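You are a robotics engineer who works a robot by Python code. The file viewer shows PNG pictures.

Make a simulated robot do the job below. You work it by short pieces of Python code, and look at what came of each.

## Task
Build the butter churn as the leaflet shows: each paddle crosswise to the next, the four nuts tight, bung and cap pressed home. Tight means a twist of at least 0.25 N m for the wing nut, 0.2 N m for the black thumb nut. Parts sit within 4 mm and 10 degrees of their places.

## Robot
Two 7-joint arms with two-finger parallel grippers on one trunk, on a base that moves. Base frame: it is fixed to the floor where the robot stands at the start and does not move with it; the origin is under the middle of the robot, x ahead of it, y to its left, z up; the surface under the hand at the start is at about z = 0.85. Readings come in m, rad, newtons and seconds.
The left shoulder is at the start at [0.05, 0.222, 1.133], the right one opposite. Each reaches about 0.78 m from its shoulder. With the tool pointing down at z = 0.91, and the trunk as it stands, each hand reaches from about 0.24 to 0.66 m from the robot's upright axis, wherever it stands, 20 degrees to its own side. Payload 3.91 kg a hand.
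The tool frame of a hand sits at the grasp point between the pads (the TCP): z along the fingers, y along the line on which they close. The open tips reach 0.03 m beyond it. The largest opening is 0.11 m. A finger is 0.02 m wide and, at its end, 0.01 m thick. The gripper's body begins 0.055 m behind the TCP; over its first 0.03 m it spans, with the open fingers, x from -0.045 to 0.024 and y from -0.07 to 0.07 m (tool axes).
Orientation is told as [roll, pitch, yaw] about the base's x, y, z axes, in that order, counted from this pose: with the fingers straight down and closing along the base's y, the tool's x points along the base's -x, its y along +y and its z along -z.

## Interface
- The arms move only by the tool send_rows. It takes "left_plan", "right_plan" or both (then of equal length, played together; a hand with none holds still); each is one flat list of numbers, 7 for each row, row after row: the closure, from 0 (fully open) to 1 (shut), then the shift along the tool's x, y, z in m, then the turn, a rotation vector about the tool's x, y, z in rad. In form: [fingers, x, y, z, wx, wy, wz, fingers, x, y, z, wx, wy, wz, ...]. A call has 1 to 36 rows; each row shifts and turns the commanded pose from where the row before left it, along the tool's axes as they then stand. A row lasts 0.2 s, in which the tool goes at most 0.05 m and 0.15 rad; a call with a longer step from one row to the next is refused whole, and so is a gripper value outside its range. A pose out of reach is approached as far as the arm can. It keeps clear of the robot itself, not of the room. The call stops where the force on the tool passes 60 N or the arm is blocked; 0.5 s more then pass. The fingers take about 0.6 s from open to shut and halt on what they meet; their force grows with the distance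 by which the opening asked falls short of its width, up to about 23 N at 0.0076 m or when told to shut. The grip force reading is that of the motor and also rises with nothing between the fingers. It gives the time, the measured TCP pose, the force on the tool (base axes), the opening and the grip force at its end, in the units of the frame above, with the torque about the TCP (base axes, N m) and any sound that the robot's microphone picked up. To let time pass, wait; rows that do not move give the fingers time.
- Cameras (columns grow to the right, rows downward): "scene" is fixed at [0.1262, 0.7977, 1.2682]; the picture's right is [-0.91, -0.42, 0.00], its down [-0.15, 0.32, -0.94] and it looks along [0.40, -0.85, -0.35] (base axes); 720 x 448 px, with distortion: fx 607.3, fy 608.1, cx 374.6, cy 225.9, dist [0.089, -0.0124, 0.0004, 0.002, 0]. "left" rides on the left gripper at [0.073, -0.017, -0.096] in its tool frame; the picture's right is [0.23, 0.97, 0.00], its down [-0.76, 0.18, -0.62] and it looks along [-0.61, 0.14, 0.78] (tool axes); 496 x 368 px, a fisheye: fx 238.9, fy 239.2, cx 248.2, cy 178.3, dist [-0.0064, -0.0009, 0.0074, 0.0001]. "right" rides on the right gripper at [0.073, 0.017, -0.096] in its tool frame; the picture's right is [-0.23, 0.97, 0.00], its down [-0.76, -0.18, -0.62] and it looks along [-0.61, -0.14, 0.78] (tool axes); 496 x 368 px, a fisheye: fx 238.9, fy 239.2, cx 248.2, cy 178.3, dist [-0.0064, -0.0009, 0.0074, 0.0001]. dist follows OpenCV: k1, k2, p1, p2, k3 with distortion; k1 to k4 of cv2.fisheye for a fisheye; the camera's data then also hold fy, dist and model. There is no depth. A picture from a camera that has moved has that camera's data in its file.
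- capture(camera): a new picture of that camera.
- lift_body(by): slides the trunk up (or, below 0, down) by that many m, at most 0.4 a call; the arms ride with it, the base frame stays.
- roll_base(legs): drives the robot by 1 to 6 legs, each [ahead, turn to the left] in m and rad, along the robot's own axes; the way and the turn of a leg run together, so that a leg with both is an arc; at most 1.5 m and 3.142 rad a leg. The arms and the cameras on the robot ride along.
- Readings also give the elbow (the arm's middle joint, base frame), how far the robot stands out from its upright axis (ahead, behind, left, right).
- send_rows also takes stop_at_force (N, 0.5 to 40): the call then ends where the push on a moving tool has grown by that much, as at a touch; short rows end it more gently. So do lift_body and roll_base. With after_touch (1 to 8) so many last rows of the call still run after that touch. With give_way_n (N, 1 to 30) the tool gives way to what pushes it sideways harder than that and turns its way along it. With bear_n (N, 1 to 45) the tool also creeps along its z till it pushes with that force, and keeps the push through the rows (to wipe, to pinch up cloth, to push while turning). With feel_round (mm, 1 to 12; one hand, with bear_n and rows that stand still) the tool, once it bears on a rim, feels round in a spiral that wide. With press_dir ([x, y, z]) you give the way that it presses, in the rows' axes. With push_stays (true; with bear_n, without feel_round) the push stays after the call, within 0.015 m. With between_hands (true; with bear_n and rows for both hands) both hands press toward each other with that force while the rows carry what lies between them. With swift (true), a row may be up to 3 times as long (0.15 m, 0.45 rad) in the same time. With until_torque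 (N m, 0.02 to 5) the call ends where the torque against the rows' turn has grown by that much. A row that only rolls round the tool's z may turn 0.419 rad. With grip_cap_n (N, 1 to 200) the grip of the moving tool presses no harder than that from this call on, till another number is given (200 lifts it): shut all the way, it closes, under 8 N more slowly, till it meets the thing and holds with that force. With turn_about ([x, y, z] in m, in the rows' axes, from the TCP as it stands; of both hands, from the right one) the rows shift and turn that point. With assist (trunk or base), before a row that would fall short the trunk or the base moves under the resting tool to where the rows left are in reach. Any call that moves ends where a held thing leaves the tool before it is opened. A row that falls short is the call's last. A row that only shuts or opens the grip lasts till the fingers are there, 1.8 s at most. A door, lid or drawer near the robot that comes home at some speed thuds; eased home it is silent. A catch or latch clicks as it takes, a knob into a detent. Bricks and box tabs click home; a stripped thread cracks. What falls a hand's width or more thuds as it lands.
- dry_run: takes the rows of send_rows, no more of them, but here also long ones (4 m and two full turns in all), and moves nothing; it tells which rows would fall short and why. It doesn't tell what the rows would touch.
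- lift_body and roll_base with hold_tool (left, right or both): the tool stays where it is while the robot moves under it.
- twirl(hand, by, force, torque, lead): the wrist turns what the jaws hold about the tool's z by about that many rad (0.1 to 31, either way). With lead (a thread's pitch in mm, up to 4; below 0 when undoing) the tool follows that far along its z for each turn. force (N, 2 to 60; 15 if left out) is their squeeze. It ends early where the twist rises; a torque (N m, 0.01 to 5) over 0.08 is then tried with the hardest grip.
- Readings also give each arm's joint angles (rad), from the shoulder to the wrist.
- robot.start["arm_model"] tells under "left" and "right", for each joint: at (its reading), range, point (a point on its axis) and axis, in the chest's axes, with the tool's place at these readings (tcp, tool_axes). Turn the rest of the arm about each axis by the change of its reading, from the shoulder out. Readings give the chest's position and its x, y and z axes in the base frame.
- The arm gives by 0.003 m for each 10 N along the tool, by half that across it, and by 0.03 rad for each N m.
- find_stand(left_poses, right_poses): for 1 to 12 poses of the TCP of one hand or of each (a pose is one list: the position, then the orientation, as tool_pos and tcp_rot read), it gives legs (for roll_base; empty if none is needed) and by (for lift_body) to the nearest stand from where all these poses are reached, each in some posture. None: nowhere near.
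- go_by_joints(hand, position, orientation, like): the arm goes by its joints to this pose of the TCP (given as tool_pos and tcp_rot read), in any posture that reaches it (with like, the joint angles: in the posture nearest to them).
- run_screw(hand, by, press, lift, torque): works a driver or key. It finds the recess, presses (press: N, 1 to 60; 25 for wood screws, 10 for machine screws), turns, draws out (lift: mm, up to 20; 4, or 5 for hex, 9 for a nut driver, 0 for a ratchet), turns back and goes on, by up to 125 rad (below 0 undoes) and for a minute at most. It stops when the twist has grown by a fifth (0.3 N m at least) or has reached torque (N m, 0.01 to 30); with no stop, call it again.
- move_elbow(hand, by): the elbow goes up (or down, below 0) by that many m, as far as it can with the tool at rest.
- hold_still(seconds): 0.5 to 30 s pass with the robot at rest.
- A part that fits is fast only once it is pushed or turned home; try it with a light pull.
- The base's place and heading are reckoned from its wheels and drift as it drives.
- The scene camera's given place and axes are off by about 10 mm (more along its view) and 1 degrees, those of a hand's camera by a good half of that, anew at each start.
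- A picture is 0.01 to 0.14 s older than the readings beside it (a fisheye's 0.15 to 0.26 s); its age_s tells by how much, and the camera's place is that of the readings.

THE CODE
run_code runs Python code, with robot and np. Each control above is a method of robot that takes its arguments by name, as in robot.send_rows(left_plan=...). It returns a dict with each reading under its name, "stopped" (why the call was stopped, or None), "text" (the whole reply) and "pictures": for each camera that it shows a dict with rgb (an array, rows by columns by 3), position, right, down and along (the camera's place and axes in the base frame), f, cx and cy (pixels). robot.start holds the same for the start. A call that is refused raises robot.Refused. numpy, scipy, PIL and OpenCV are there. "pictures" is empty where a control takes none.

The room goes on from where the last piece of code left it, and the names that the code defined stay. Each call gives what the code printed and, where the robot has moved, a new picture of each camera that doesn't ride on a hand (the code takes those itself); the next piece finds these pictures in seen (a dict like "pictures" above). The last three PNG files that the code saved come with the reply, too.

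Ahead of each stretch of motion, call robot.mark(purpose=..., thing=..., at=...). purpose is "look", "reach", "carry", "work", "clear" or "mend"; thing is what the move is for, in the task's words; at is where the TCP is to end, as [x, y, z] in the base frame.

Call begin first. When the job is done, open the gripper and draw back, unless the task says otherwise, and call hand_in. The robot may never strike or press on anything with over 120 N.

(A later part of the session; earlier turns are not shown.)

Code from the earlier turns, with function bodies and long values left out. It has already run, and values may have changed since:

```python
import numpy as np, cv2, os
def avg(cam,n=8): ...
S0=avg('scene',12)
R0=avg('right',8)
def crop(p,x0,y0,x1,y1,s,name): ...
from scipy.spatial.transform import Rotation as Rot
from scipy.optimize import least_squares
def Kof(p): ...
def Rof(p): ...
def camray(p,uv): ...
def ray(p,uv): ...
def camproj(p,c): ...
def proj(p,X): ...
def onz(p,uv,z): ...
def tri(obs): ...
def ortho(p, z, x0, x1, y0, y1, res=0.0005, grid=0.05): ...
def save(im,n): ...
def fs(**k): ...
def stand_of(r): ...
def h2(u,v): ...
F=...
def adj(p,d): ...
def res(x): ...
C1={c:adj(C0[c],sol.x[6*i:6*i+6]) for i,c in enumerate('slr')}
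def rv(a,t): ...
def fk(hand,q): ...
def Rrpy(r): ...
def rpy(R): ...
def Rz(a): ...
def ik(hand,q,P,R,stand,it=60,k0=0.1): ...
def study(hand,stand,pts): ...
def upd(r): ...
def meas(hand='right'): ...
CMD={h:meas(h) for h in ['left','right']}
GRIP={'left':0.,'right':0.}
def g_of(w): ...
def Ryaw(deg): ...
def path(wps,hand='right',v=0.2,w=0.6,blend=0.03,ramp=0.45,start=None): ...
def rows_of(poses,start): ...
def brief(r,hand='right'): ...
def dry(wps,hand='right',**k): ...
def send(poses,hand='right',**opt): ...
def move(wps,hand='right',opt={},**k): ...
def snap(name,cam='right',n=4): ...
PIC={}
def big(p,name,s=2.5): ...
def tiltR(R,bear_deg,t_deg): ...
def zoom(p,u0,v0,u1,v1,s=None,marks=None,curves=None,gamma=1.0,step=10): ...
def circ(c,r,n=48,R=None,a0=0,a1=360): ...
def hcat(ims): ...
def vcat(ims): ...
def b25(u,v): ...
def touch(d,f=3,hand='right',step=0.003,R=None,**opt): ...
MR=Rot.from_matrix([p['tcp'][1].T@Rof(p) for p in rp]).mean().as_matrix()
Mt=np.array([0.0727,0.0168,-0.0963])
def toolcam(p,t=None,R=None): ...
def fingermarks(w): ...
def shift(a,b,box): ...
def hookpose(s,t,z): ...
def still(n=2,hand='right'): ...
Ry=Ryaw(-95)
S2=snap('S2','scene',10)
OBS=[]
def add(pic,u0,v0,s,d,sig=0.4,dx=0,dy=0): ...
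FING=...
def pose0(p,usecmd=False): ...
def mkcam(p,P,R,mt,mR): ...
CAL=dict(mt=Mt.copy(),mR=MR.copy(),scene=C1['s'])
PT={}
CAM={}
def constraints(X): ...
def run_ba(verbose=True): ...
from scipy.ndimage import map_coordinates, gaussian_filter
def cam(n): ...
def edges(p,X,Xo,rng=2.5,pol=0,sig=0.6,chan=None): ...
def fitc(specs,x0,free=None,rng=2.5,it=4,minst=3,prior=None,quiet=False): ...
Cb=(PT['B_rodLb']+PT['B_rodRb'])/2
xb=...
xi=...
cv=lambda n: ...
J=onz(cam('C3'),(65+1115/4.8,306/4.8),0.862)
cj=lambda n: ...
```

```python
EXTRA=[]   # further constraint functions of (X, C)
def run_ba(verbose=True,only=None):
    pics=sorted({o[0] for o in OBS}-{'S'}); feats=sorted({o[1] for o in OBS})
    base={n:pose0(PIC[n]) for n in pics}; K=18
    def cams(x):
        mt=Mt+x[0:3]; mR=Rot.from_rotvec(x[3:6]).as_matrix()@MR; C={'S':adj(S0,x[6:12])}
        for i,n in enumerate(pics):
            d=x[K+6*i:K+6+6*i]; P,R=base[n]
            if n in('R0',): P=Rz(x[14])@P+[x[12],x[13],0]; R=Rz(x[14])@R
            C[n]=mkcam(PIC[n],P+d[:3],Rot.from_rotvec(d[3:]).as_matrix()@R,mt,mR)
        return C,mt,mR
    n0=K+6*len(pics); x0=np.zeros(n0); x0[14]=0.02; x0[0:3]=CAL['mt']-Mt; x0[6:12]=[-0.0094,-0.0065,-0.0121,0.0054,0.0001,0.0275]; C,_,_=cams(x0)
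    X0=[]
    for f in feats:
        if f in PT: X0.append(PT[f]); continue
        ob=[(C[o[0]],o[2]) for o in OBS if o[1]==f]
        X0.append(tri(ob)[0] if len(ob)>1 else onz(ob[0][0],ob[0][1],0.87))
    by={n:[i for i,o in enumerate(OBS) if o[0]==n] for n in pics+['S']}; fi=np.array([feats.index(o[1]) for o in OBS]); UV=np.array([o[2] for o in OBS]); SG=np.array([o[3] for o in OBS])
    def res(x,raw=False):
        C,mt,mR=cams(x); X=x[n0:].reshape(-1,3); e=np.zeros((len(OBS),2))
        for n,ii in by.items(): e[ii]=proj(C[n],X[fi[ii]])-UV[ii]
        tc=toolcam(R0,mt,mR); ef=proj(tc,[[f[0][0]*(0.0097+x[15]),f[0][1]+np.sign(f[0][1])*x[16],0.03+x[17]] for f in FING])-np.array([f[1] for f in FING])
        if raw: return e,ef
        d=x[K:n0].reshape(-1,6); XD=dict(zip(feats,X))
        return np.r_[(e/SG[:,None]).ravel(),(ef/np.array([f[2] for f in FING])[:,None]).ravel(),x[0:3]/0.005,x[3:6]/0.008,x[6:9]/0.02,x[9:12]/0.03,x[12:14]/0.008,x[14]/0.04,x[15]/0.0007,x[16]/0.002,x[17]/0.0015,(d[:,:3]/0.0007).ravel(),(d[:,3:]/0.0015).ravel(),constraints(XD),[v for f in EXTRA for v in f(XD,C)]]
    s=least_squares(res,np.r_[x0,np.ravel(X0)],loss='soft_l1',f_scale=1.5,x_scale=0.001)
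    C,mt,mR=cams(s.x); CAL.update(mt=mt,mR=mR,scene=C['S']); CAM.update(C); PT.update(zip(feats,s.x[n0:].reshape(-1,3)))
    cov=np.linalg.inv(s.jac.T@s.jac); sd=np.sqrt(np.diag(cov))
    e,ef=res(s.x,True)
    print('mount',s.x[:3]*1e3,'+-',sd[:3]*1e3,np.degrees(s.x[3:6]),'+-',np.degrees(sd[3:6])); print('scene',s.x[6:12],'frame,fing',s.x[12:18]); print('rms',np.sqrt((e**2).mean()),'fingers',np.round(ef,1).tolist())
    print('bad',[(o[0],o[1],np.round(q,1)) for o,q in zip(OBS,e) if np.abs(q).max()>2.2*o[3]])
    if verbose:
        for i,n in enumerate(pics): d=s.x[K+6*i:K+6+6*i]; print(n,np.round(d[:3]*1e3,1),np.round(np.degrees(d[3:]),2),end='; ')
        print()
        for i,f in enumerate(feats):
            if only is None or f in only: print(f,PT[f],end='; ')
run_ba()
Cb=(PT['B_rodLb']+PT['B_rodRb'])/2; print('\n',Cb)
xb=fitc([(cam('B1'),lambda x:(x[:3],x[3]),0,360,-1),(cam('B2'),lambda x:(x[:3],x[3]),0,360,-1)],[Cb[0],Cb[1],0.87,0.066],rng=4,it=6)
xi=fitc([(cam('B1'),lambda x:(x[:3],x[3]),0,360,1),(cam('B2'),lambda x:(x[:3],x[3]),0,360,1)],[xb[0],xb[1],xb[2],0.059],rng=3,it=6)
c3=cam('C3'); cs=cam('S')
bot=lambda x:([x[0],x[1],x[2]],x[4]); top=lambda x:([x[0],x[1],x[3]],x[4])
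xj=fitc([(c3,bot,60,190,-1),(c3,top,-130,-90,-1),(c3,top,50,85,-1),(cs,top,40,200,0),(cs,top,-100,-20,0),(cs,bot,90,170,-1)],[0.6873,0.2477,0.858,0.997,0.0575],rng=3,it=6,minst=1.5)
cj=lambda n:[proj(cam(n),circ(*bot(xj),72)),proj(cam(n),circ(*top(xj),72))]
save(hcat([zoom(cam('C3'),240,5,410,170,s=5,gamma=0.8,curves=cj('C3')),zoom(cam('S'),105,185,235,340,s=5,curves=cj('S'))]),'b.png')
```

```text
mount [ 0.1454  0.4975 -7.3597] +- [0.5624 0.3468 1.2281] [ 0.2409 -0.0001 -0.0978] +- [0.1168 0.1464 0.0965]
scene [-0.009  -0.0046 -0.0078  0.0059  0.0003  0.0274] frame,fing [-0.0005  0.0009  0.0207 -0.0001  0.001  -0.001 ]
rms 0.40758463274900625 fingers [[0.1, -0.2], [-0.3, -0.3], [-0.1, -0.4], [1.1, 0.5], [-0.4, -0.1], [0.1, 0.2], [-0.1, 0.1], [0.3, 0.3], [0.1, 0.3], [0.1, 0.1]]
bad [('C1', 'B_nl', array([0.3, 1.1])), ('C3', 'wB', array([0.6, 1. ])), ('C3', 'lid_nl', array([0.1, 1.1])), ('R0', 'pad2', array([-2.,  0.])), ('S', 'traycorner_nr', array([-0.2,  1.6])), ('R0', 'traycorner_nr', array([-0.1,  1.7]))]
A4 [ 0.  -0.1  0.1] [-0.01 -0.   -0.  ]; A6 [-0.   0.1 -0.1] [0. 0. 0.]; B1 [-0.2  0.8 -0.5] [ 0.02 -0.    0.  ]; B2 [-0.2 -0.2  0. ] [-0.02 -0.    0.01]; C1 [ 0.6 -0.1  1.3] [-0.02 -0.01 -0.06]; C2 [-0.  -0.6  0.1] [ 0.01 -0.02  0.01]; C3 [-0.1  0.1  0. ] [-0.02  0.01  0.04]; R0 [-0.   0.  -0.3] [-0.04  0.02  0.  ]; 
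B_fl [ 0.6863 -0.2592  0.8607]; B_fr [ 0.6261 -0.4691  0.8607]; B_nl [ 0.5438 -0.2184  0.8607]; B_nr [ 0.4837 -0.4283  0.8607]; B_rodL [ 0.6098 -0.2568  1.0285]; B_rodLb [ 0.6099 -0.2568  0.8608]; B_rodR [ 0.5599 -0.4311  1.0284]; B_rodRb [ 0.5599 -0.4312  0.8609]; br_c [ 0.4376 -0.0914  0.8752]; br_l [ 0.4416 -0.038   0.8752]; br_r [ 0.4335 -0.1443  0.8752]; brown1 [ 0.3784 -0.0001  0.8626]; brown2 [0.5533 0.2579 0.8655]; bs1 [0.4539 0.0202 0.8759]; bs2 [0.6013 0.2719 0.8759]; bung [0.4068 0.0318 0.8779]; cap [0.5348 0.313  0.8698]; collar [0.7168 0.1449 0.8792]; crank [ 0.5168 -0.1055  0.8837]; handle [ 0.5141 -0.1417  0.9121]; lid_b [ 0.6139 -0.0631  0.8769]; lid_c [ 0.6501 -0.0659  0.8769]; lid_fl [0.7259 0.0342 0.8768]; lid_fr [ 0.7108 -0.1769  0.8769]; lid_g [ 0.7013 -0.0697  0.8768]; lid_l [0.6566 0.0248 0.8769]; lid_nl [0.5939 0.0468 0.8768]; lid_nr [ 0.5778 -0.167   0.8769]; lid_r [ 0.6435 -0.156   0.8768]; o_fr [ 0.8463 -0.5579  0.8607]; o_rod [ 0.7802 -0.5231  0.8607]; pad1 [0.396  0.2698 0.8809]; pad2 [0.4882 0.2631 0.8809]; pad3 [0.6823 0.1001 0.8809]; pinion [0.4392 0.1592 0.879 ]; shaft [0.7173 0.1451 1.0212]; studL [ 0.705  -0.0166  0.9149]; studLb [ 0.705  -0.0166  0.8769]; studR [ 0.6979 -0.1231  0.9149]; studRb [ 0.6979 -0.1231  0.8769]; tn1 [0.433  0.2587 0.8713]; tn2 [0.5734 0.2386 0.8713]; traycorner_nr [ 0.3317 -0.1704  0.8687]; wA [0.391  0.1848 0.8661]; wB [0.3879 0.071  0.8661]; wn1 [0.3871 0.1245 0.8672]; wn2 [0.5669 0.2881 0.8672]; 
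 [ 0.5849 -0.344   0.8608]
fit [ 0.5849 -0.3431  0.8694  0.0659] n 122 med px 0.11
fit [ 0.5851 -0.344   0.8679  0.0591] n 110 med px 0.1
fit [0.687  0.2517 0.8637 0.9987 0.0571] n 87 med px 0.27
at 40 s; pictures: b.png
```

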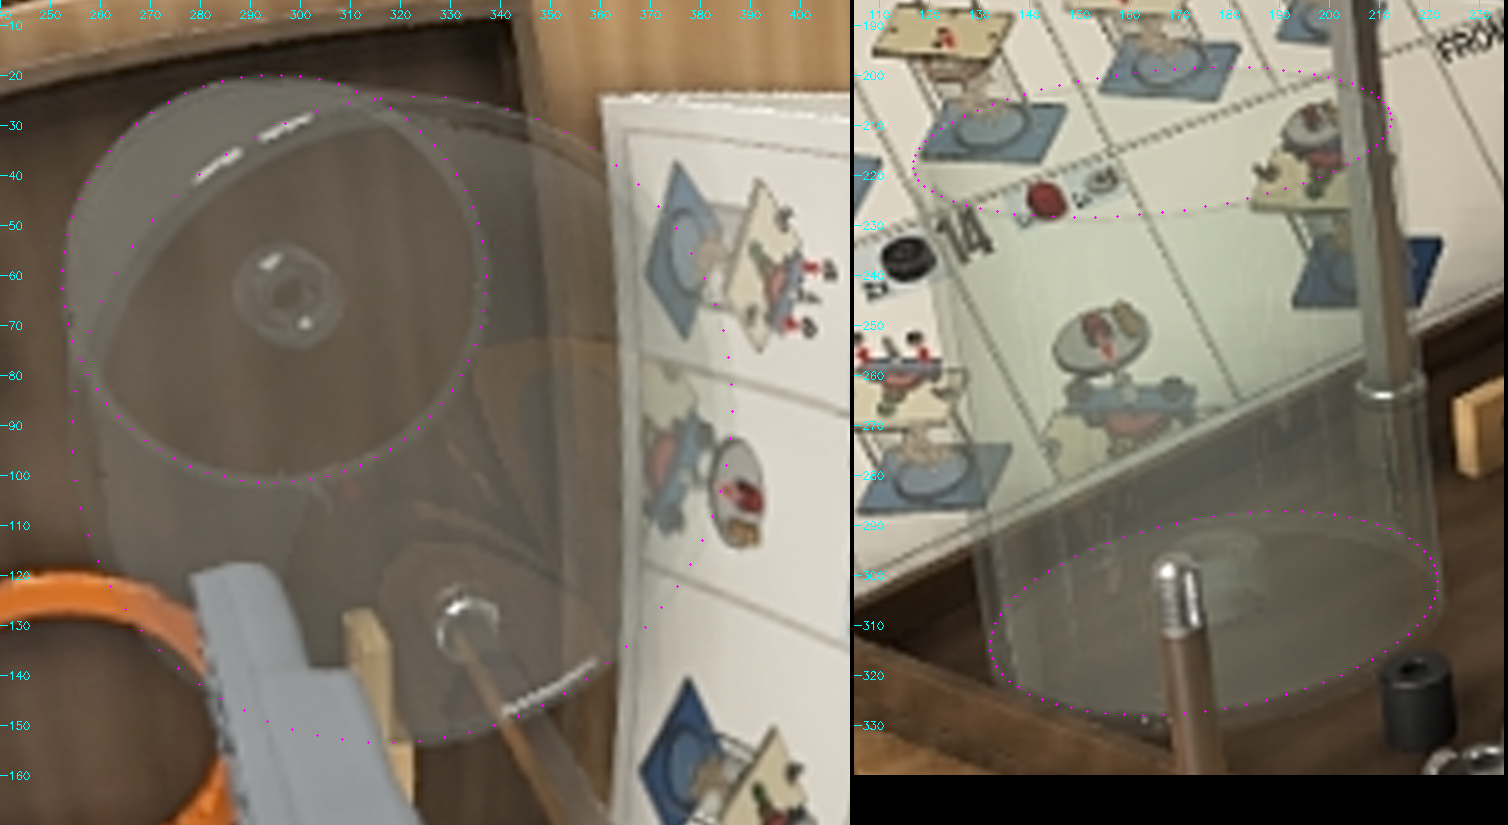

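```python
Pg=np.r_[xj[:2]-0.0553*Ry[:2,1],0.975]; print(Pg)
r=move([(Pg+[0,0,0.05],Ry,0.03),(Pg,Ry,0.024)],v=0.12)
p=snap('J1'); big(p,'a.png')
c=cam('J1'); save(zoom(c,200,0,496,220,s=4.5,gamma=0.8,curves=[proj(c,circ(*bot(xj),72)),proj(c,circ(*top(xj),72))]),'b.png')
```

```text
[0.632  0.2565 0.975 ]
t 41.9 stop None pos [0.634, 0.2552, 0.9748] rpy [  0.1  -0.2 -95.1] F [-0.2, -0.4, -0.9] T [-0.05, -0.01, 0.0] w 0.0239 gf 0.1 q [ 1.29  0.72 -1.22  0.91 -1.84  1.57 -0.36] elb [0.4869, 0.0056, 1.1683] chest z 1.226
    right joints allow a turn about the tool's z of: [3.316, -2.618]
    meas-cmd mm [ 2.  -1.3 -0.2] deg [-0.23 -0.04 -0.11]
at 42 s; pictures: scene, a.png, b.png
```

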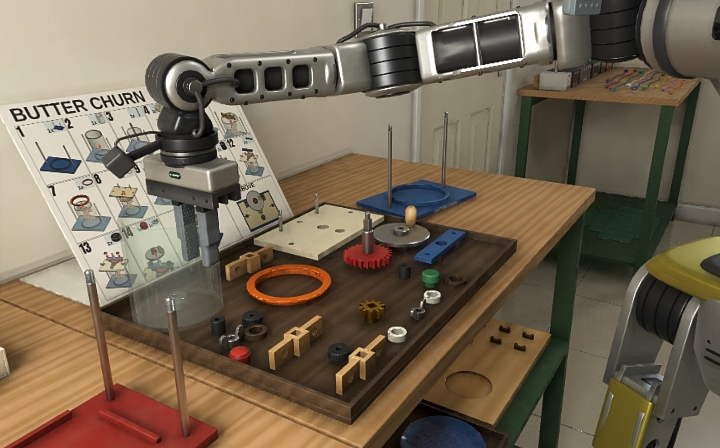

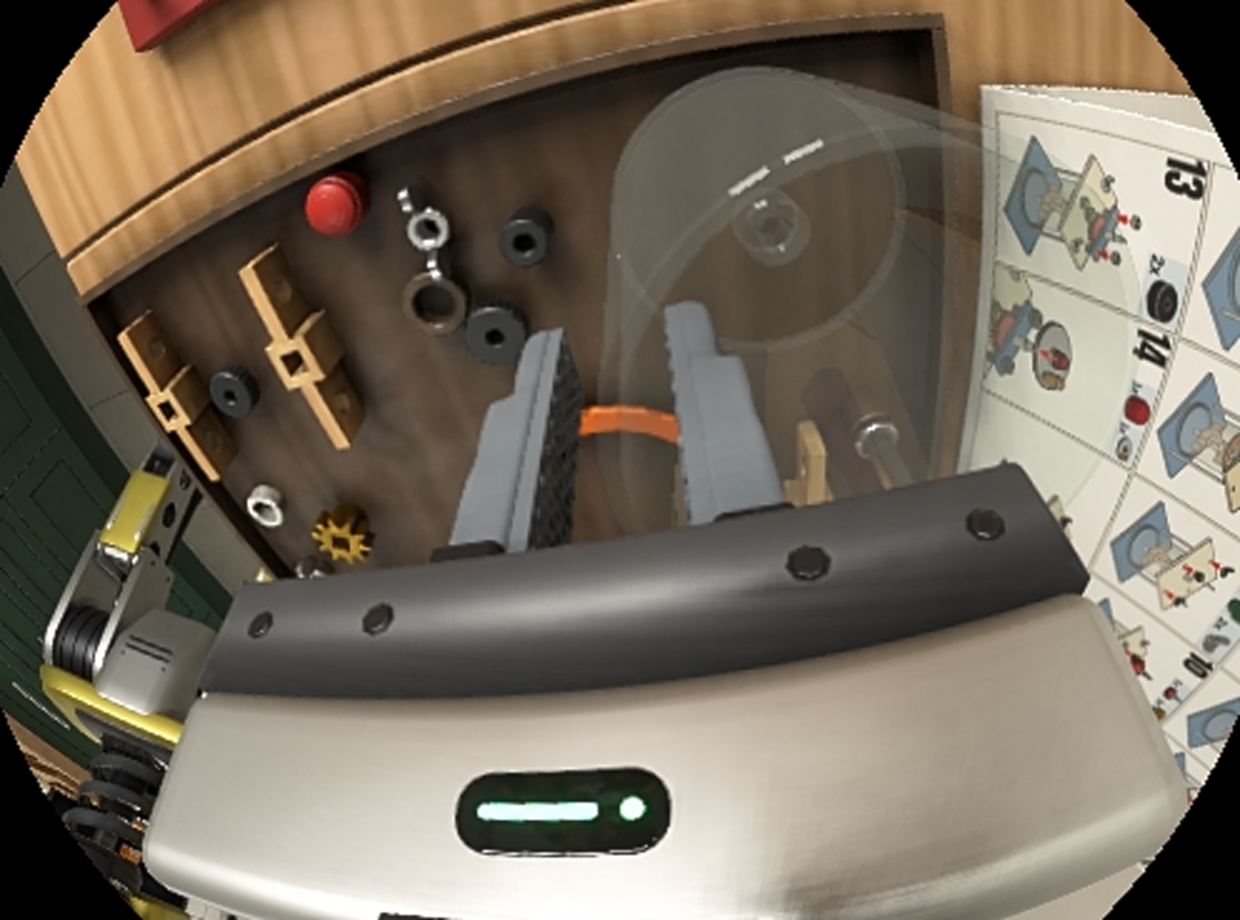

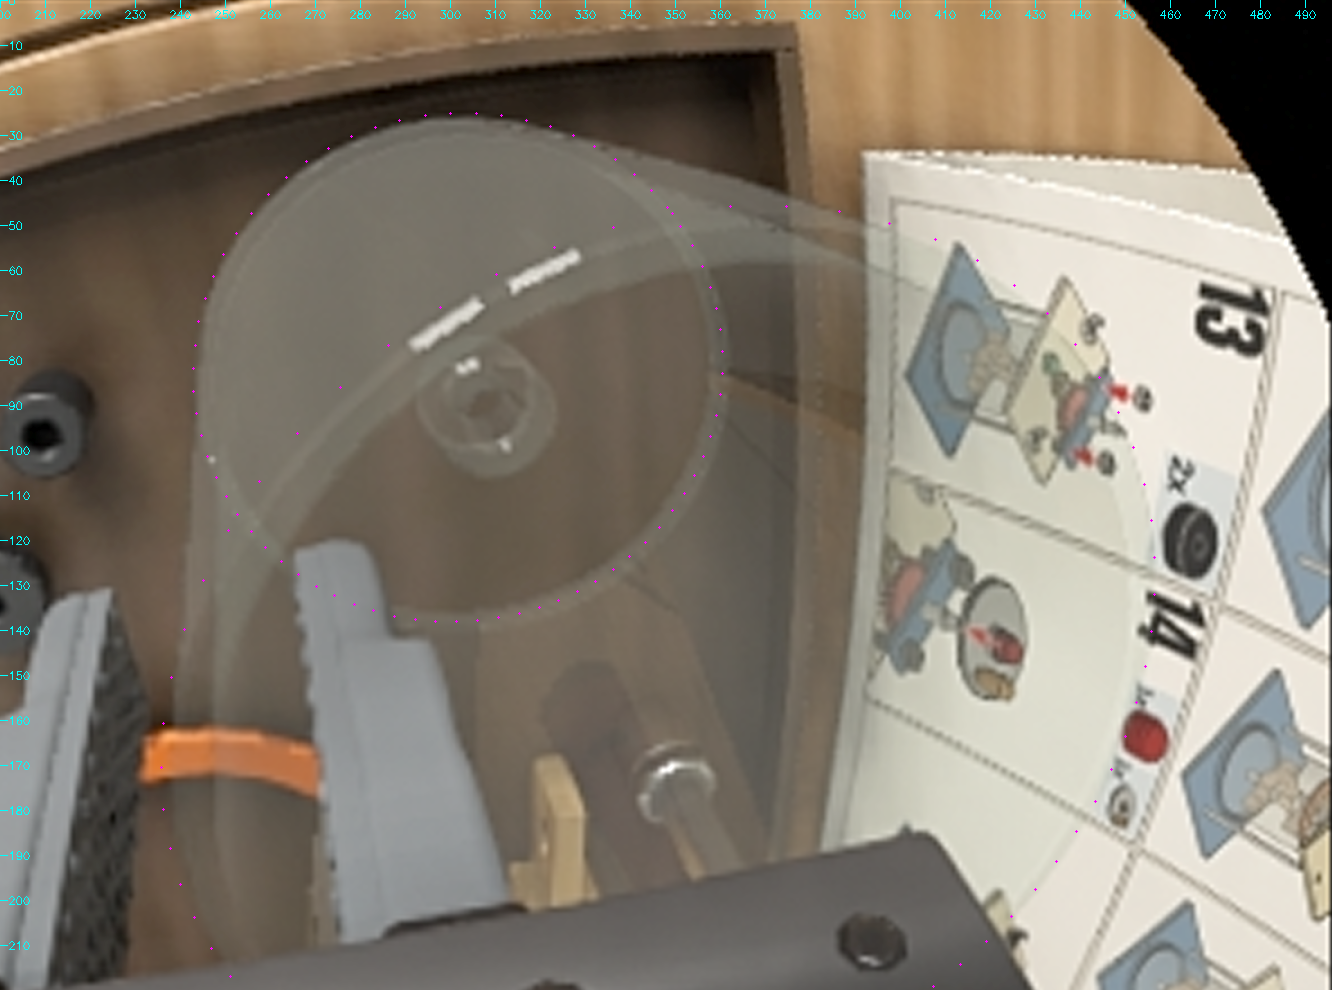

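```python
def grip(w,hand='right',**opt):
    P,R=CMD[hand]; return send([(P,R,g_of(w))],hand,**opt)
r=grip(0); snap('J2')
robot.mark(purpose='carry',thing='glass jar',at=[0.533,-0.325,0.98])
P,R=CMD['right']
r=move([(P+[0,0,0.02],R,None,0.05),(P+[-0.008,-0.003,0.08],R)],v=0.12)
p=snap('J3',n=8)
def tcam(n): return toolcam(PIC[n],CAL['mt'],CAL['mR'])
def jarmodel(x):
    Rj=Rot.from_rotvec([x[3],x[4],0]).as_matrix()
    return np.array(x[:3]),np.array(x[:3])+Rj[:,2]*x[5],Rj
def fitjar(n,x0,free):
    c=tcam(n)
    rim=lambda x:(jarmodel(x)[0],x[6],jarmodel(x)[2]); rin=lambda x:(jarmodel(x)[0],x[7],jarmodel(x)[2]); bo=lambda x:(jarmodel(x)[1],x[6],jarmodel(x)[2])
    x=fitc([(c,rim,-60,10,1),(c,rin,-60,20,-1),(c,rim,40,130,-1,(0.5,0,0.5)) if 0 else (c,rim,40,130,0),(c,bo,-90,30,-1),(c,bo,90,220,-1)],x0,free=free,rng=3,it=6,minst=1.5)
    return x,zoom(c,220,0,496,220,s=2.7,gamma=0.8,curves=[proj(c,circ(*rim(x)[:2],72,rim(x)[2])),proj(c,circ(*rin(x)[:2],72,rim(x)[2])),proj(c,circ(*bo(x)[:2],72,rim(x)[2]))])
x2,i2=fitjar('J2',[0,0.055,-0.023,0,0,0.136,0.057,0.0535],[0,1,2,5,7])
x3,i3=fitjar('J3',x2,[0,1,2,3,4])
save(hcat([i2,i3]),'a.png')
```

```text
t 42.5 stop None pos [0.6335, 0.2549, 0.9753] rpy [ -0.1  -0.1 -95.2] F [-2.4, -1.9, 0.6] T [0.06, 0.04, -0.07] w 0.0049 gf 22.9 q [ 1.29  0.72 -1.22  0.91 -1.84  1.58 -0.35] elb [0.4919, 0.004, 1.1674] chest z 1.226
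    right joints allow a turn about the tool's z of: [3.316, -2.618]
    meas-cmd mm [ 1.5 -1.6  0.3] deg [-0.1   0.12 -0.17]
t 44.4 stop None pos [0.6245, 0.2531, 1.0554] rpy [  0.   -0.1 -95.1] F [0.8, 0.1, -6.9] T [0.01, 0.35, 0.0] w 0.0049 gf 22.8 q [ 1.42  0.76 -1.19  1.01 -1.81  1.74 -0.3 ] elb [0.4972, -0.0031, 1.2016] chest z 1.2268
    right joints allow a turn about the tool's z of: [3.316, -2.618]
    meas-cmd mm [ 0.5 -0.4  0.4] deg [-0.11  0.01 -0.11]
fit [ 0.0009  0.0546 -0.0292  0.      0.      0.136   0.057   0.0535] n 73 med px 0.18
fit [ 0.0013  0.0546 -0.029  -0.0001  0.0007  0.136   0.057   0.0535] n 75 med px 0.21
at 44 s; pictures: scene, a.png
```

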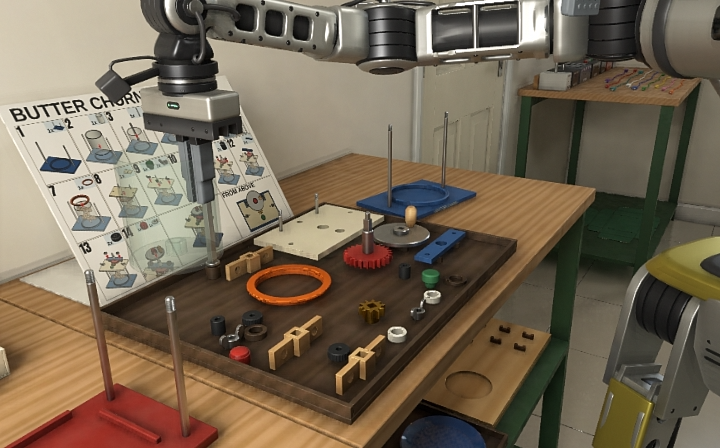

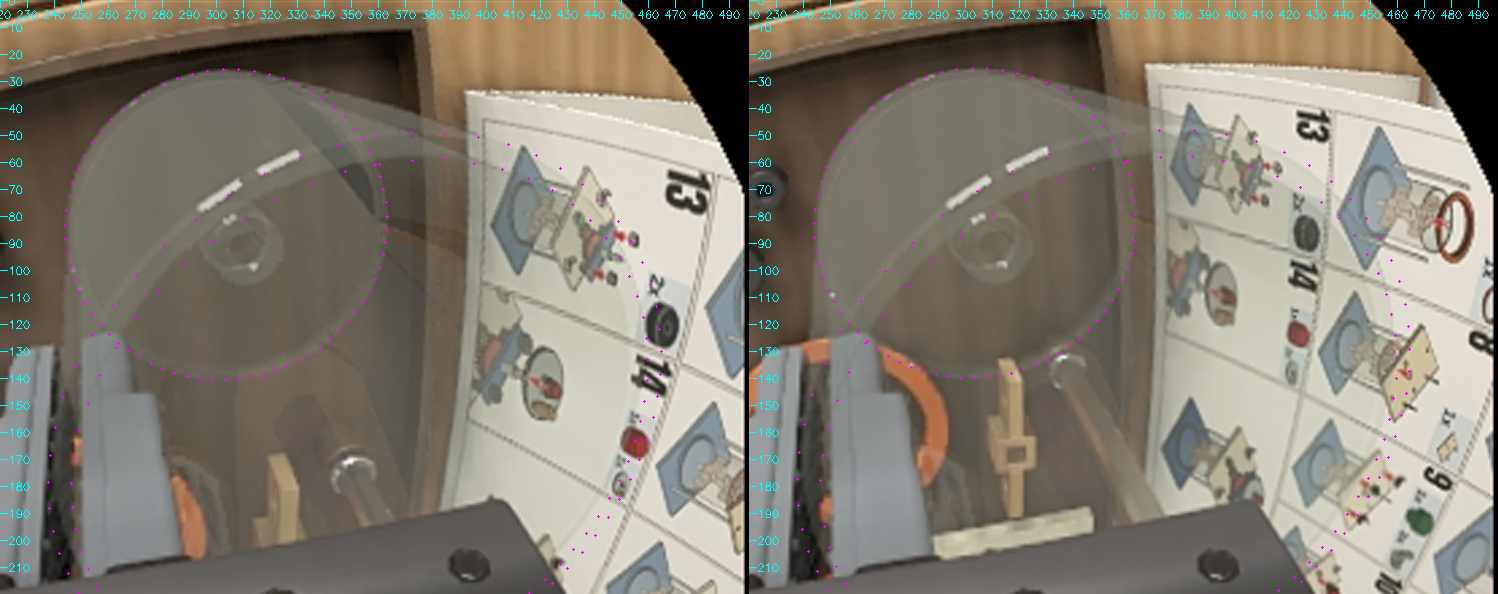

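```python
Cb=np.array([0.585,-0.3438]); Rp=Ryaw(-106)
off=np.array([0.001,0.0546,0]); Pp=np.r_[Cb,0]-Rp@off; Pp[2]=1.0; print(Pp)
wps=[([0.57,0.22,1.12],Ry),([0.54,0.0,1.17],Ryaw(-99)),([0.532,-0.2,1.185],Ryaw(-104)),(Pp+[0,0,0.18],Rp),(Pp,Rp,None,0.14)]
r=dry(wps)
if 'every row' in r['text']:
    r=move(wps); p=snap('J4',n=8); c=cam('J4'); P,R=c['P'],c['R']
    save(zoom(c,200,0,420,190,s=5.5,gamma=0.7,curves=[proj(c,circ(xb[:3],xb[3],72)),proj(c,circ(xi[:3],xi[3],72)),proj(c,circ(P+R@[0.001,0.0546,0.119],0.0573,144))]),'a.png')
```

```text
[ 0.5322 -0.3297  1.    ]
26 rows; every row is in reach
t 50.0 stop None pos [0.5311, -0.3294, 0.999] rpy [   0.     0.2 -106. ] F [-0.4, -0.7, -6.8] T [0.09, 0.35, 0.0] w 0.0049 gf 22.9 q [ 1.54  2.49 -1.71  1.75 -1.57  1.41 -1.05] elb [0.2517, -0.3792, 1.2367] chest z 1.2317
    right joints allow a turn about the tool's z of: [4.014, -1.92]
    meas-cmd mm [-1.1  0.3 -1. ] deg [ 0.22 -0.06  0.  ]
at 50 s; pictures: scene, a.png
```

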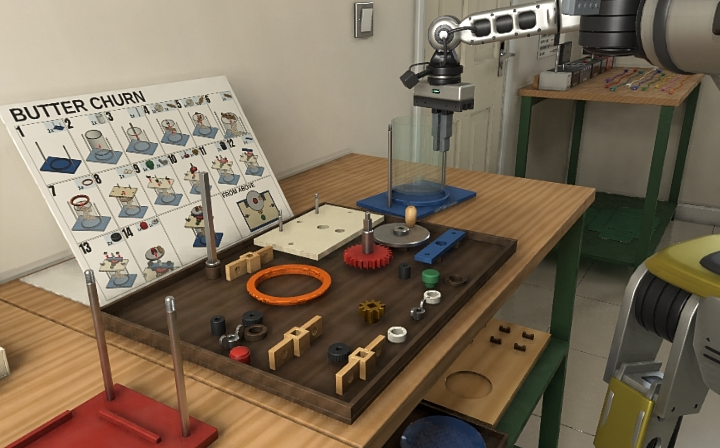

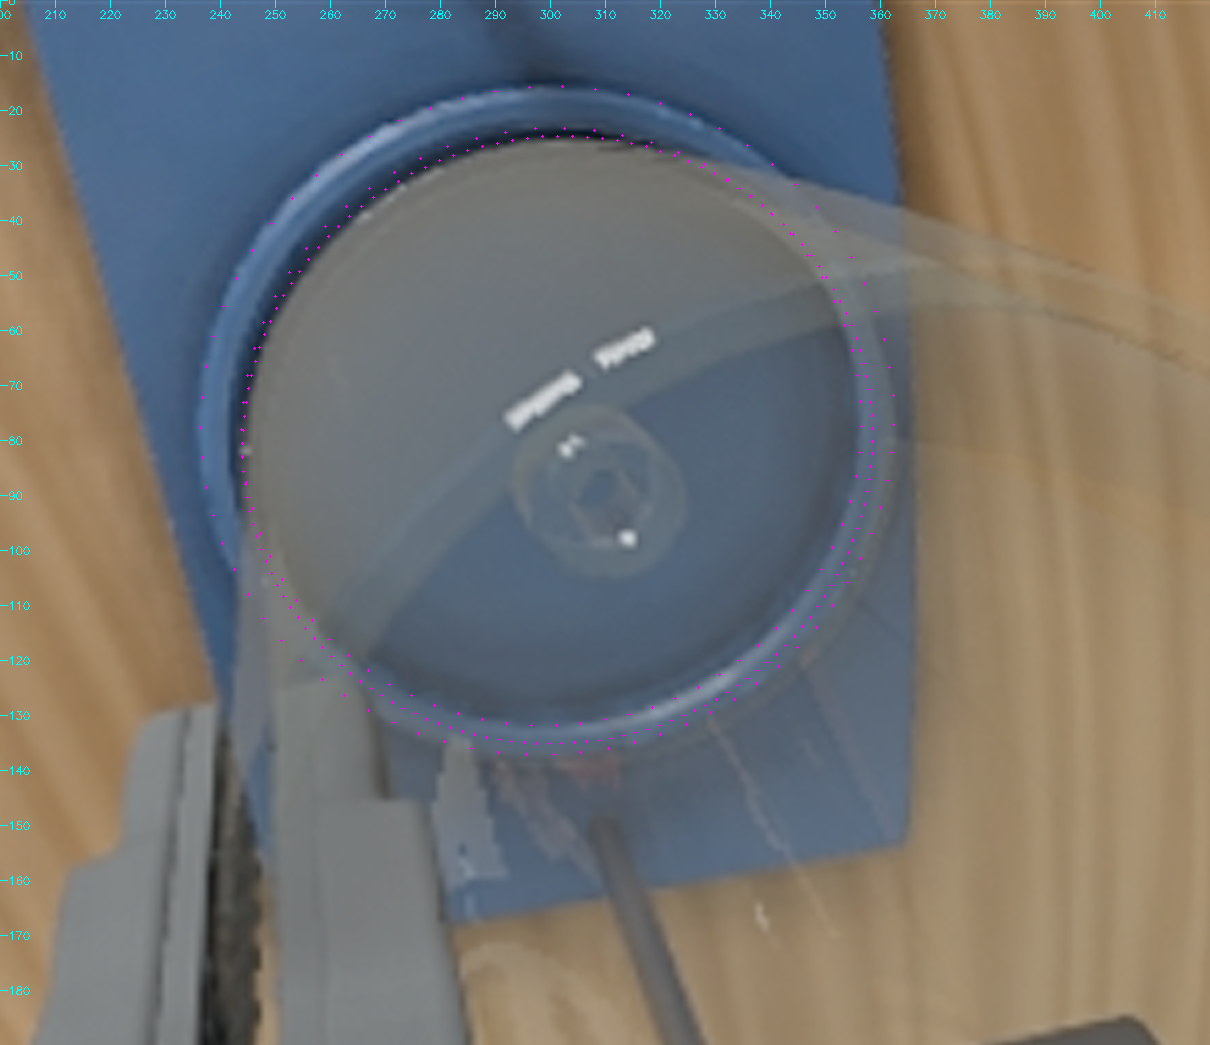

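```python
c=cam('J4'); P,R=c['P'],c['R']
xr=fitc([(c,lambda x:(x[:3],x[3]),25,185,-1),(c,lambda x:(x[:3],x[3]),250,330,-1)],xb,free=[0,1],rng=1.5)
jb=P+R@[0.001,0.0546,0.119]
xq=fitc([(c,lambda x:(x[:3],x[3]),50,160,-1,(1,0,-1))],np.r_[jb,0.057],free=[0,1],rng=2)
print('ring',xr,'jar',xq,'model jar',jb)
d=xr[:2]+[0,-0.0004]-xq[:2]; print(d)
Pc,Rc=CMD['right']; d=np.clip(d,-0.0015,0.0015)
r=move([(Pc+[d[0],d[1],-0.006],Rc)],v=0.05,ramp=0.25)
r=touch([0,0,-0.019],f=9)
```

```text
fit [ 0.5845 -0.3431  0.8694  0.0659] n 40 med px 0.15
fit [ 0.5832 -0.3401  0.8804  0.057 ] n 19 med px 0.33
ring [ 0.5845 -0.3431  0.8694  0.0659] jar [ 0.5832 -0.3401  0.8804  0.057 ] model jar [ 0.5842 -0.3428  0.8804]
[ 0.0013 -0.0034]
t 51.0 stop None pos [0.5319, -0.331, 0.9934] rpy [   0.     0.2 -106. ] F [1.1, -0.8, -5.9] T [0.12, 0.37, -0.01] w 0.0049 gf 22.6 q [ 1.54  2.48 -1.73  1.74 -1.58  1.4  -1.05] elb [0.2525, -0.379, 1.2326] chest z 1.2317
    right joints allow a turn about the tool's z of: [4.014, -1.92]
    meas-cmd mm [-1.6  0.2 -0.6] deg [ 0.22 -0.06  0.  ]
t 52.7 stop stopped in row 6 (right hand): the force on the tool changed by as much as was asked; the commanded pose now lies on the row's line, as far along as the tool got pos [0.5316, -0.3289, 0.9845] rpy [  -0.3    0.5 -105.8] F [-1.5, 1.6, -5.8] T [0.34, 0.43, 0.09] w 0.0049 gf 23.1 q [ 1.55  2.48 -1.76  1.73 -1.58  1.37 -1.06] elb [0.2539, -0.3776, 1.2324] chest z 1.2317
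    right joints allow a turn about the tool's z of: [4.014, -1.92] | stopped in row 6 (right hand): the force on the tool changed by as much as was asked; the commanded pose now lies on the row's line, as far along as the tool got
    meas-cmd mm [0. 0. 0.] deg [0. 0. 0.]
at 53 s; pictures: scene
```

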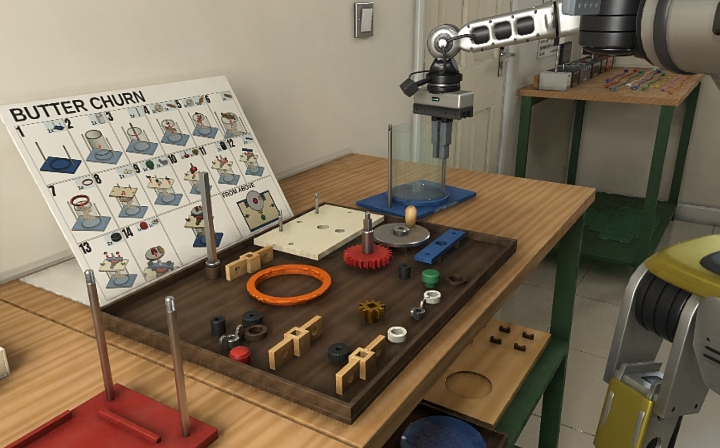

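```python
Pc,Rc=CMD['right']; CMD['right']=(Pc,Rp)
poses=[(Pc+[-0.0005,0.0010,-0.0015*(i+1)],Rp,1.0) for i in range(7)]
r=send(poses,stop_at_force=12)
p=snap('J5',n=8); c=cam('J5'); P,R=c['P'],c['R']
S3=snap('S3','scene',10); cs=cam('S3')
save(hcat([zoom(c,220,0,400,170,s=4.5,gamma=0.7,curves=[proj(c,circ(xb[:3],xb[3],72))]),zoom(cs,375,105,465,220,s=7,gamma=0.8,curves=[proj(cs,circ([*Cb,1.004],0.057,36))])]),'a.png')
```

```text
t 54.2 stop None pos [0.5313, -0.3281, 0.9791] rpy [   0.2   -0.1 -105.9] F [-1.5, 3.0, 5.1] T [-0.06, 0.47, 0.01] w 0.0049 gf 23.1 q [ 1.55  2.47 -1.78  1.74 -1.6   1.35 -1.05] elb [0.2562, -0.3789, 1.2336] chest z 1.2323
    right joints allow a turn about the tool's z of: [4.014, -1.92]
    meas-cmd mm [ 0.2 -0.2  5.1] deg [-0.16 -0.13  0.12]
at 54 s; pictures: scene, a.png
```

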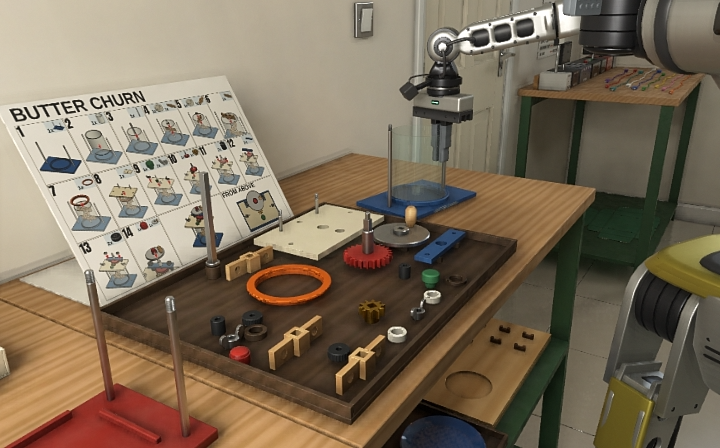

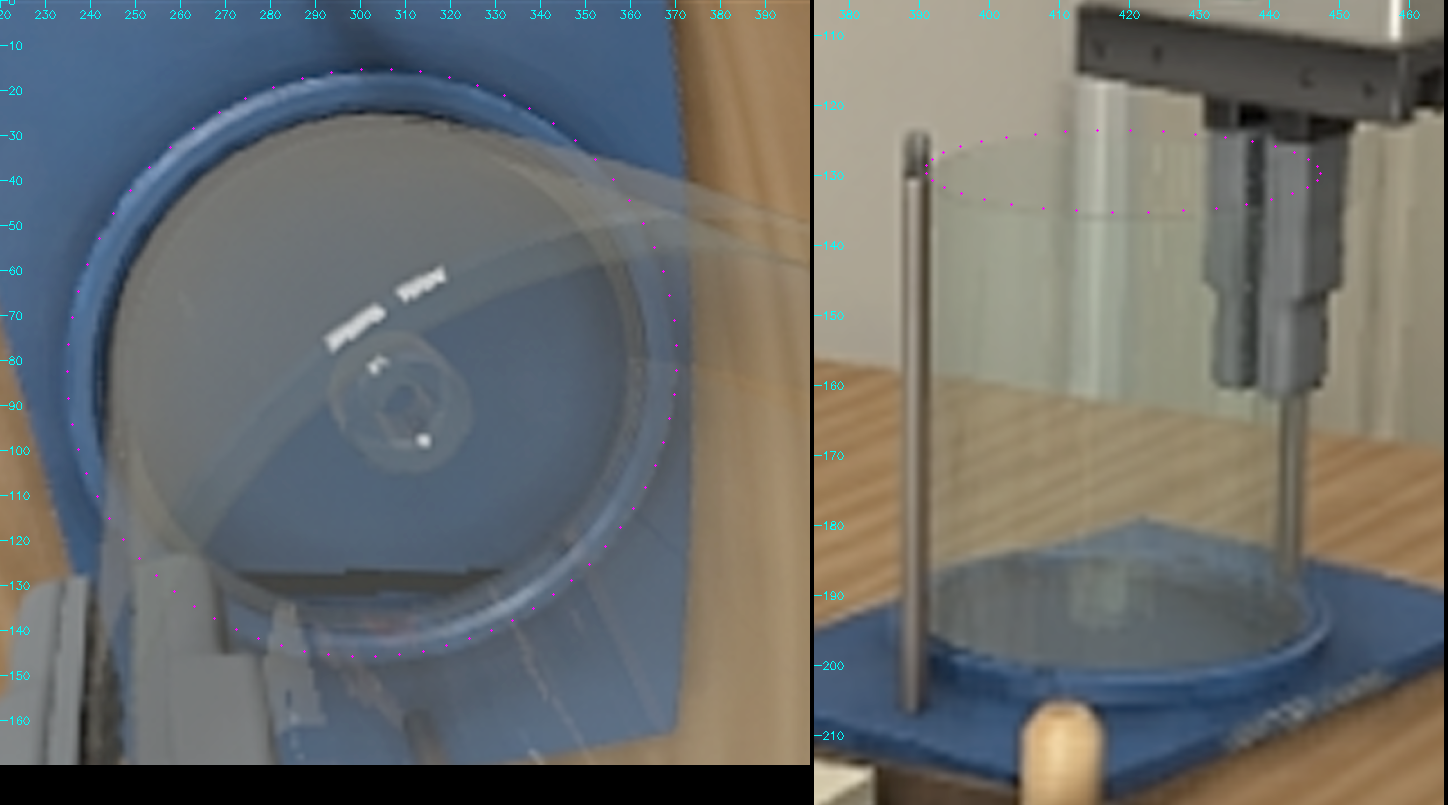

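```python
robot.mark(purpose='clear',thing='glass jar',at=[0.545,-0.31,1.075])
Pc,Rc=CMD['right']
r=send([(Pc+[0,0,0.004],Rc,1.0),(Pc+[0,0,0.005],Rc,g_of(0.022)),(Pc+[0,0,0.005],Rc,g_of(0.022))]+path([(Pc+[0,0,0.075],Rc,0.022),([0.55,-0.31,1.085],Ryaw(-104),0.04)],start=(Pc+[0,0,0.005],Rc),v=0.15)) if not GRIP.update(right=g_of(0.022)) else None
big(snap('K1',n=8),'a.png')
robot.mark(purpose='reach',thing='shaft',at=[0.717,0.145,1.008])
Rs=Ryaw(-94)
wps=[([0.60,-0.12,1.10],Ryaw(-100)),([0.712,0.135,1.085],Rs,0.035),([0.7173,0.1451,1.065],Rs,0.035)]
r=dry(wps)
if 'every row' in r['text']: r=move(wps); big(snap('K2'),'b.png')
```

```text
t 56.6 stop None pos [0.5525, -0.3117, 1.0867] rpy [  -0.1    0.  -104. ] F [-0.4, -1.1, 0.3] T [-0.03, -0.02, -0.02] w 0.0403 gf 0.0 q [ 1.42  2.43 -1.44  1.72 -1.45  1.59 -1.04] elb [0.2705, -0.3728, 1.2673] chest z 1.2329
    right joints allow a turn about the tool's z of: [5.585, -1.92]
    meas-cmd mm [ 2.5 -1.7  1.7] deg [0.01 0.06 0.01]
16 rows; every row is in reach
t 60.1 stop None pos [0.7191, 0.142, 1.0656] rpy [ -0.1   0.1 -94.1] F [0.3, 0.7, -0.5] T [0.01, -0.02, 0.03] w 0.0355 gf 0.0 q [ 1.43  0.93 -1.14  0.79 -1.85  1.73 -0.7 ] elb [0.5087, -0.0485, 1.2166] chest z 1.2344
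    right joints allow a turn about the tool's z of: [3.665, -2.269]
    meas-cmd mm [ 1.8 -3.1  0.6] deg [ 0.12  0.11 -0.14]
at 60 s; pictures: scene, a.png, b.png
```

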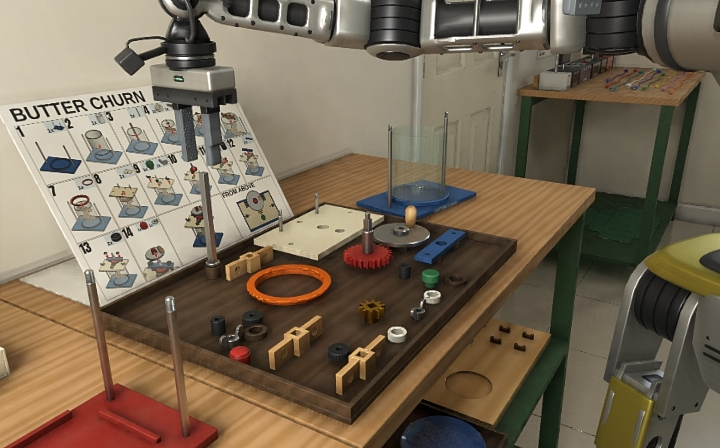

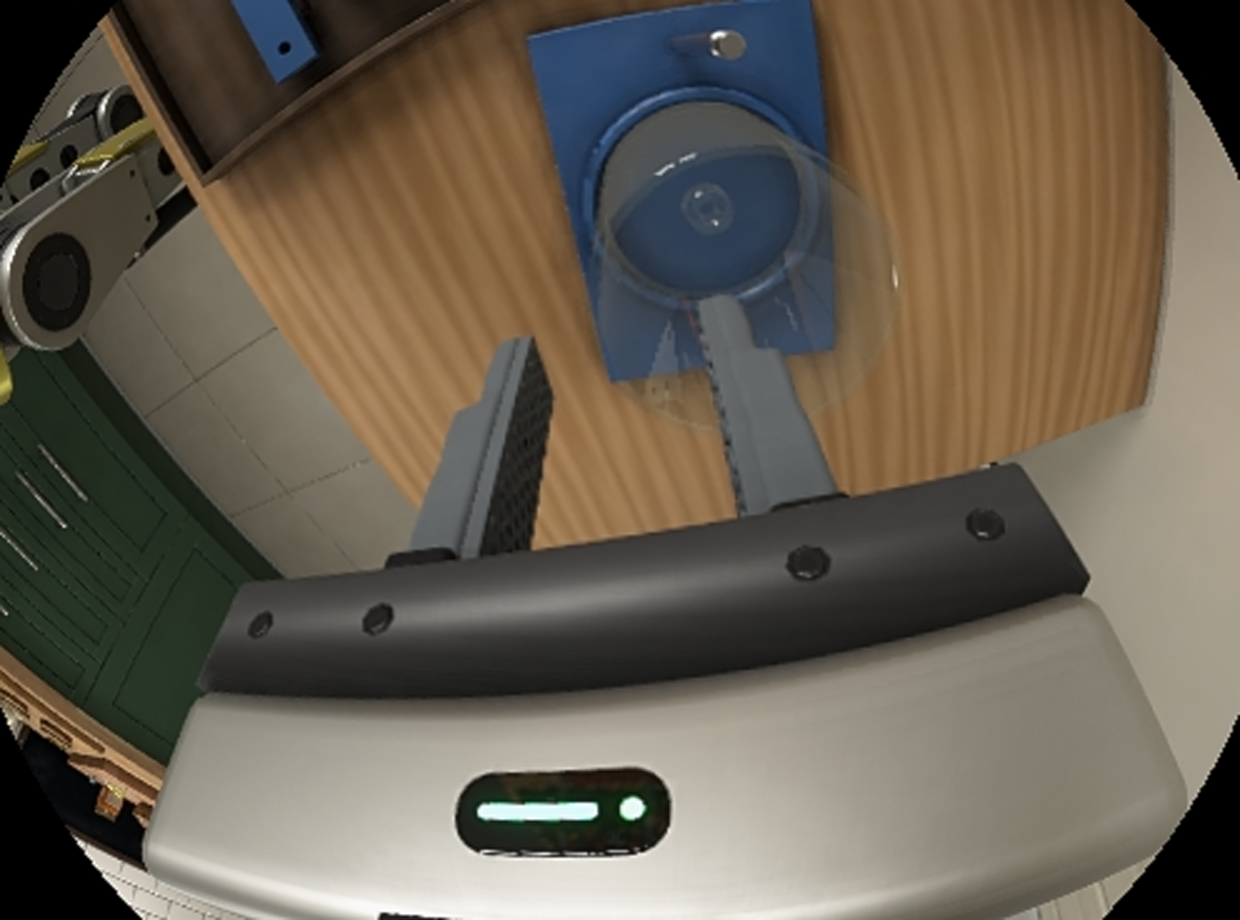

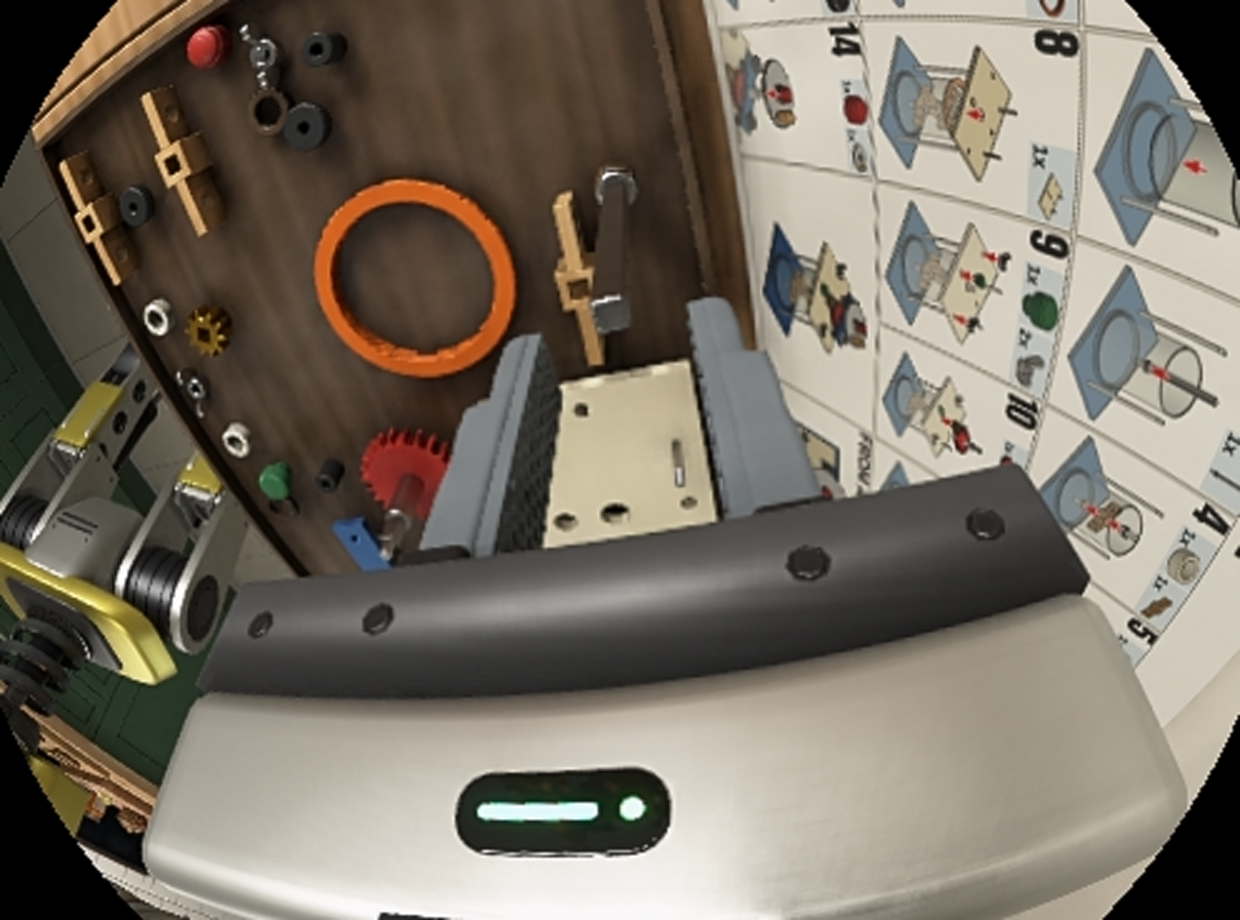

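```python
for n in ['A1','A3','A5','B1','B2','C1','C2','C3','J1','J2','J3','J4','K1','K2']:
    p=PIC[n]; P,R=p['tcp']; Rc=Rof(p)@MR.T; Pc=p['position']-Rc@Mt; Pk,Rk=p['cmd']
    f=lambda R_: np.round(np.degrees(Rot.from_matrix(R_@Rk.T).as_rotvec()),2)
    print(n,'tcp-cmd',np.round((P-Pk)*1e3,1),f(R),' cam-cmd',np.round((Pc-Pk)*1e3,1),f(Rc))
def sq(c,half,yaw,n=6,hy=None):
    hy=half if hy is None else hy; t=np.linspace(-1,1,n); X=np.r_[np.c_[t*half,0*t+hy],np.c_[t*half,0*t-hy],np.c_[0*t+half,t*hy],np.c_[0*t-half,t*hy]]
    return np.c_[X,np.zeros(len(X))]@Rz(np.radians(yaw)).T+np.array(c)
c=cam('K2'); a=zoom(c,220,55,275,145,s=9,gamma=0.6,curves=[proj(c,sq(PT['shaft'],0.005,-4)),proj(c,circ(PT['collar'],0.01,24))])
c=cam('K1'); b=zoom(c,255,5,315,105,s=8,gamma=0.8,curves=[proj(c,circ(PT['B_rodL'],0.004,16)),proj(c,circ([*Cb,0.88],0.012,24)),proj(c,circ([*Cb,0.866],0.012,24))])
c=cam('J5'); d=zoom(c,285,65,335,115,s=9,gamma=1.0,curves=[proj(c,circ([*Cb,0.88],0.012,24)),proj(c,circ([*Cb,0.866],0.012,24))])
save(hcat([a,b,d]),'a.png')
Sx=snap('S4','scene',10); cs=cam('S4')
save(hcat([zoom(cs,190,160,240,290,s=7,gamma=0.7),zoom(cs,385,160,455,210,s=10,gamma=0.9)]),'b.png')
```

```text
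A1 tcp-cmd [-1.4 -0.7  0. ] [0.25 0.14 0.01]  cam-cmd [-1.5 -2.3  0.5] [0.21 0.04 0.01]
A3 tcp-cmd [-1.2 -0.6  0.9] [ 0.01  0.02 -0.16]  cam-cmd [-1.3 -1.9  2.2] [-0.02  0.05 -0.16]
A5 tcp-cmd [-1.7  0.4 -1.4] [ 0.16 -0.07 -0.54]  cam-cmd [-0.3  0.2 -0.3] [ 0.18 -0.06 -0.4 ]
B1 tcp-cmd [ 1.8  0.1 -1.6] [-0.18 -0.07  0.  ]  cam-cmd [ 1.3  0.5 -0.1] [-0.18 -0.18 -0.05]
B2 tcp-cmd [0. 0. 0.] [0. 0. 0.]  cam-cmd [-0.4 -0.8 -0.1] [-0.09 -0.11 -0.12]
C1 tcp-cmd [-0.7  0.5 -0.6] [-0.22  0.08 -0.11]  cam-cmd [-1.3 -0.7  0.2] [ 0.01  0.03 -0.11]
C2 tcp-cmd [1.1 0.8 0.2] [-0.22  0.08 -0.11]  cam-cmd [0.9 0.2 0.4] [-0.03  0.17 -0.14]
C3 tcp-cmd [ 1.8 -0.1  0. ] [-0.22  0.08 -0.11]  cam-cmd [1.2 0.  1.8] [ 0.03  0.11 -0.1 ]
J1 tcp-cmd [ 2.  -1.3 -0.2] [-0.23 -0.04 -0.11]  cam-cmd [ 1.2 -1.1  0.3] [-0.01 -0.02 -0.11]
J2 tcp-cmd [ 1.5 -1.6  0.3] [-0.1   0.12 -0.17]  cam-cmd [-0.5 -0.   0.1] [-0.04  0.06 -0.22]
J3 tcp-cmd [ 0.5 -0.4  0.4] [-0.11  0.01 -0.11]  cam-cmd [ 1.3 -0.8  1.1] [-0.04  0.08 -0.17]
J4 tcp-cmd [-1.1  0.3 -1. ] [ 0.22 -0.06  0.  ]  cam-cmd [-0.7  0.8 -0.1] [ 0.26 -0.04 -0.05]
K1 tcp-cmd [ 2.5 -1.7  1.7] [0.01 0.06 0.01]  cam-cmd [ 1.3 -1.7  2.2] [0.13 0.12 0.11]
K2 tcp-cmd [ 1.8 -3.1  0.6] [ 0.12  0.11 -0.14]  cam-cmd [ 1.3 -3.  -0.4] [ 0.1   0.14 -0.17]
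at 60 s; pictures: a.png, b.png
```

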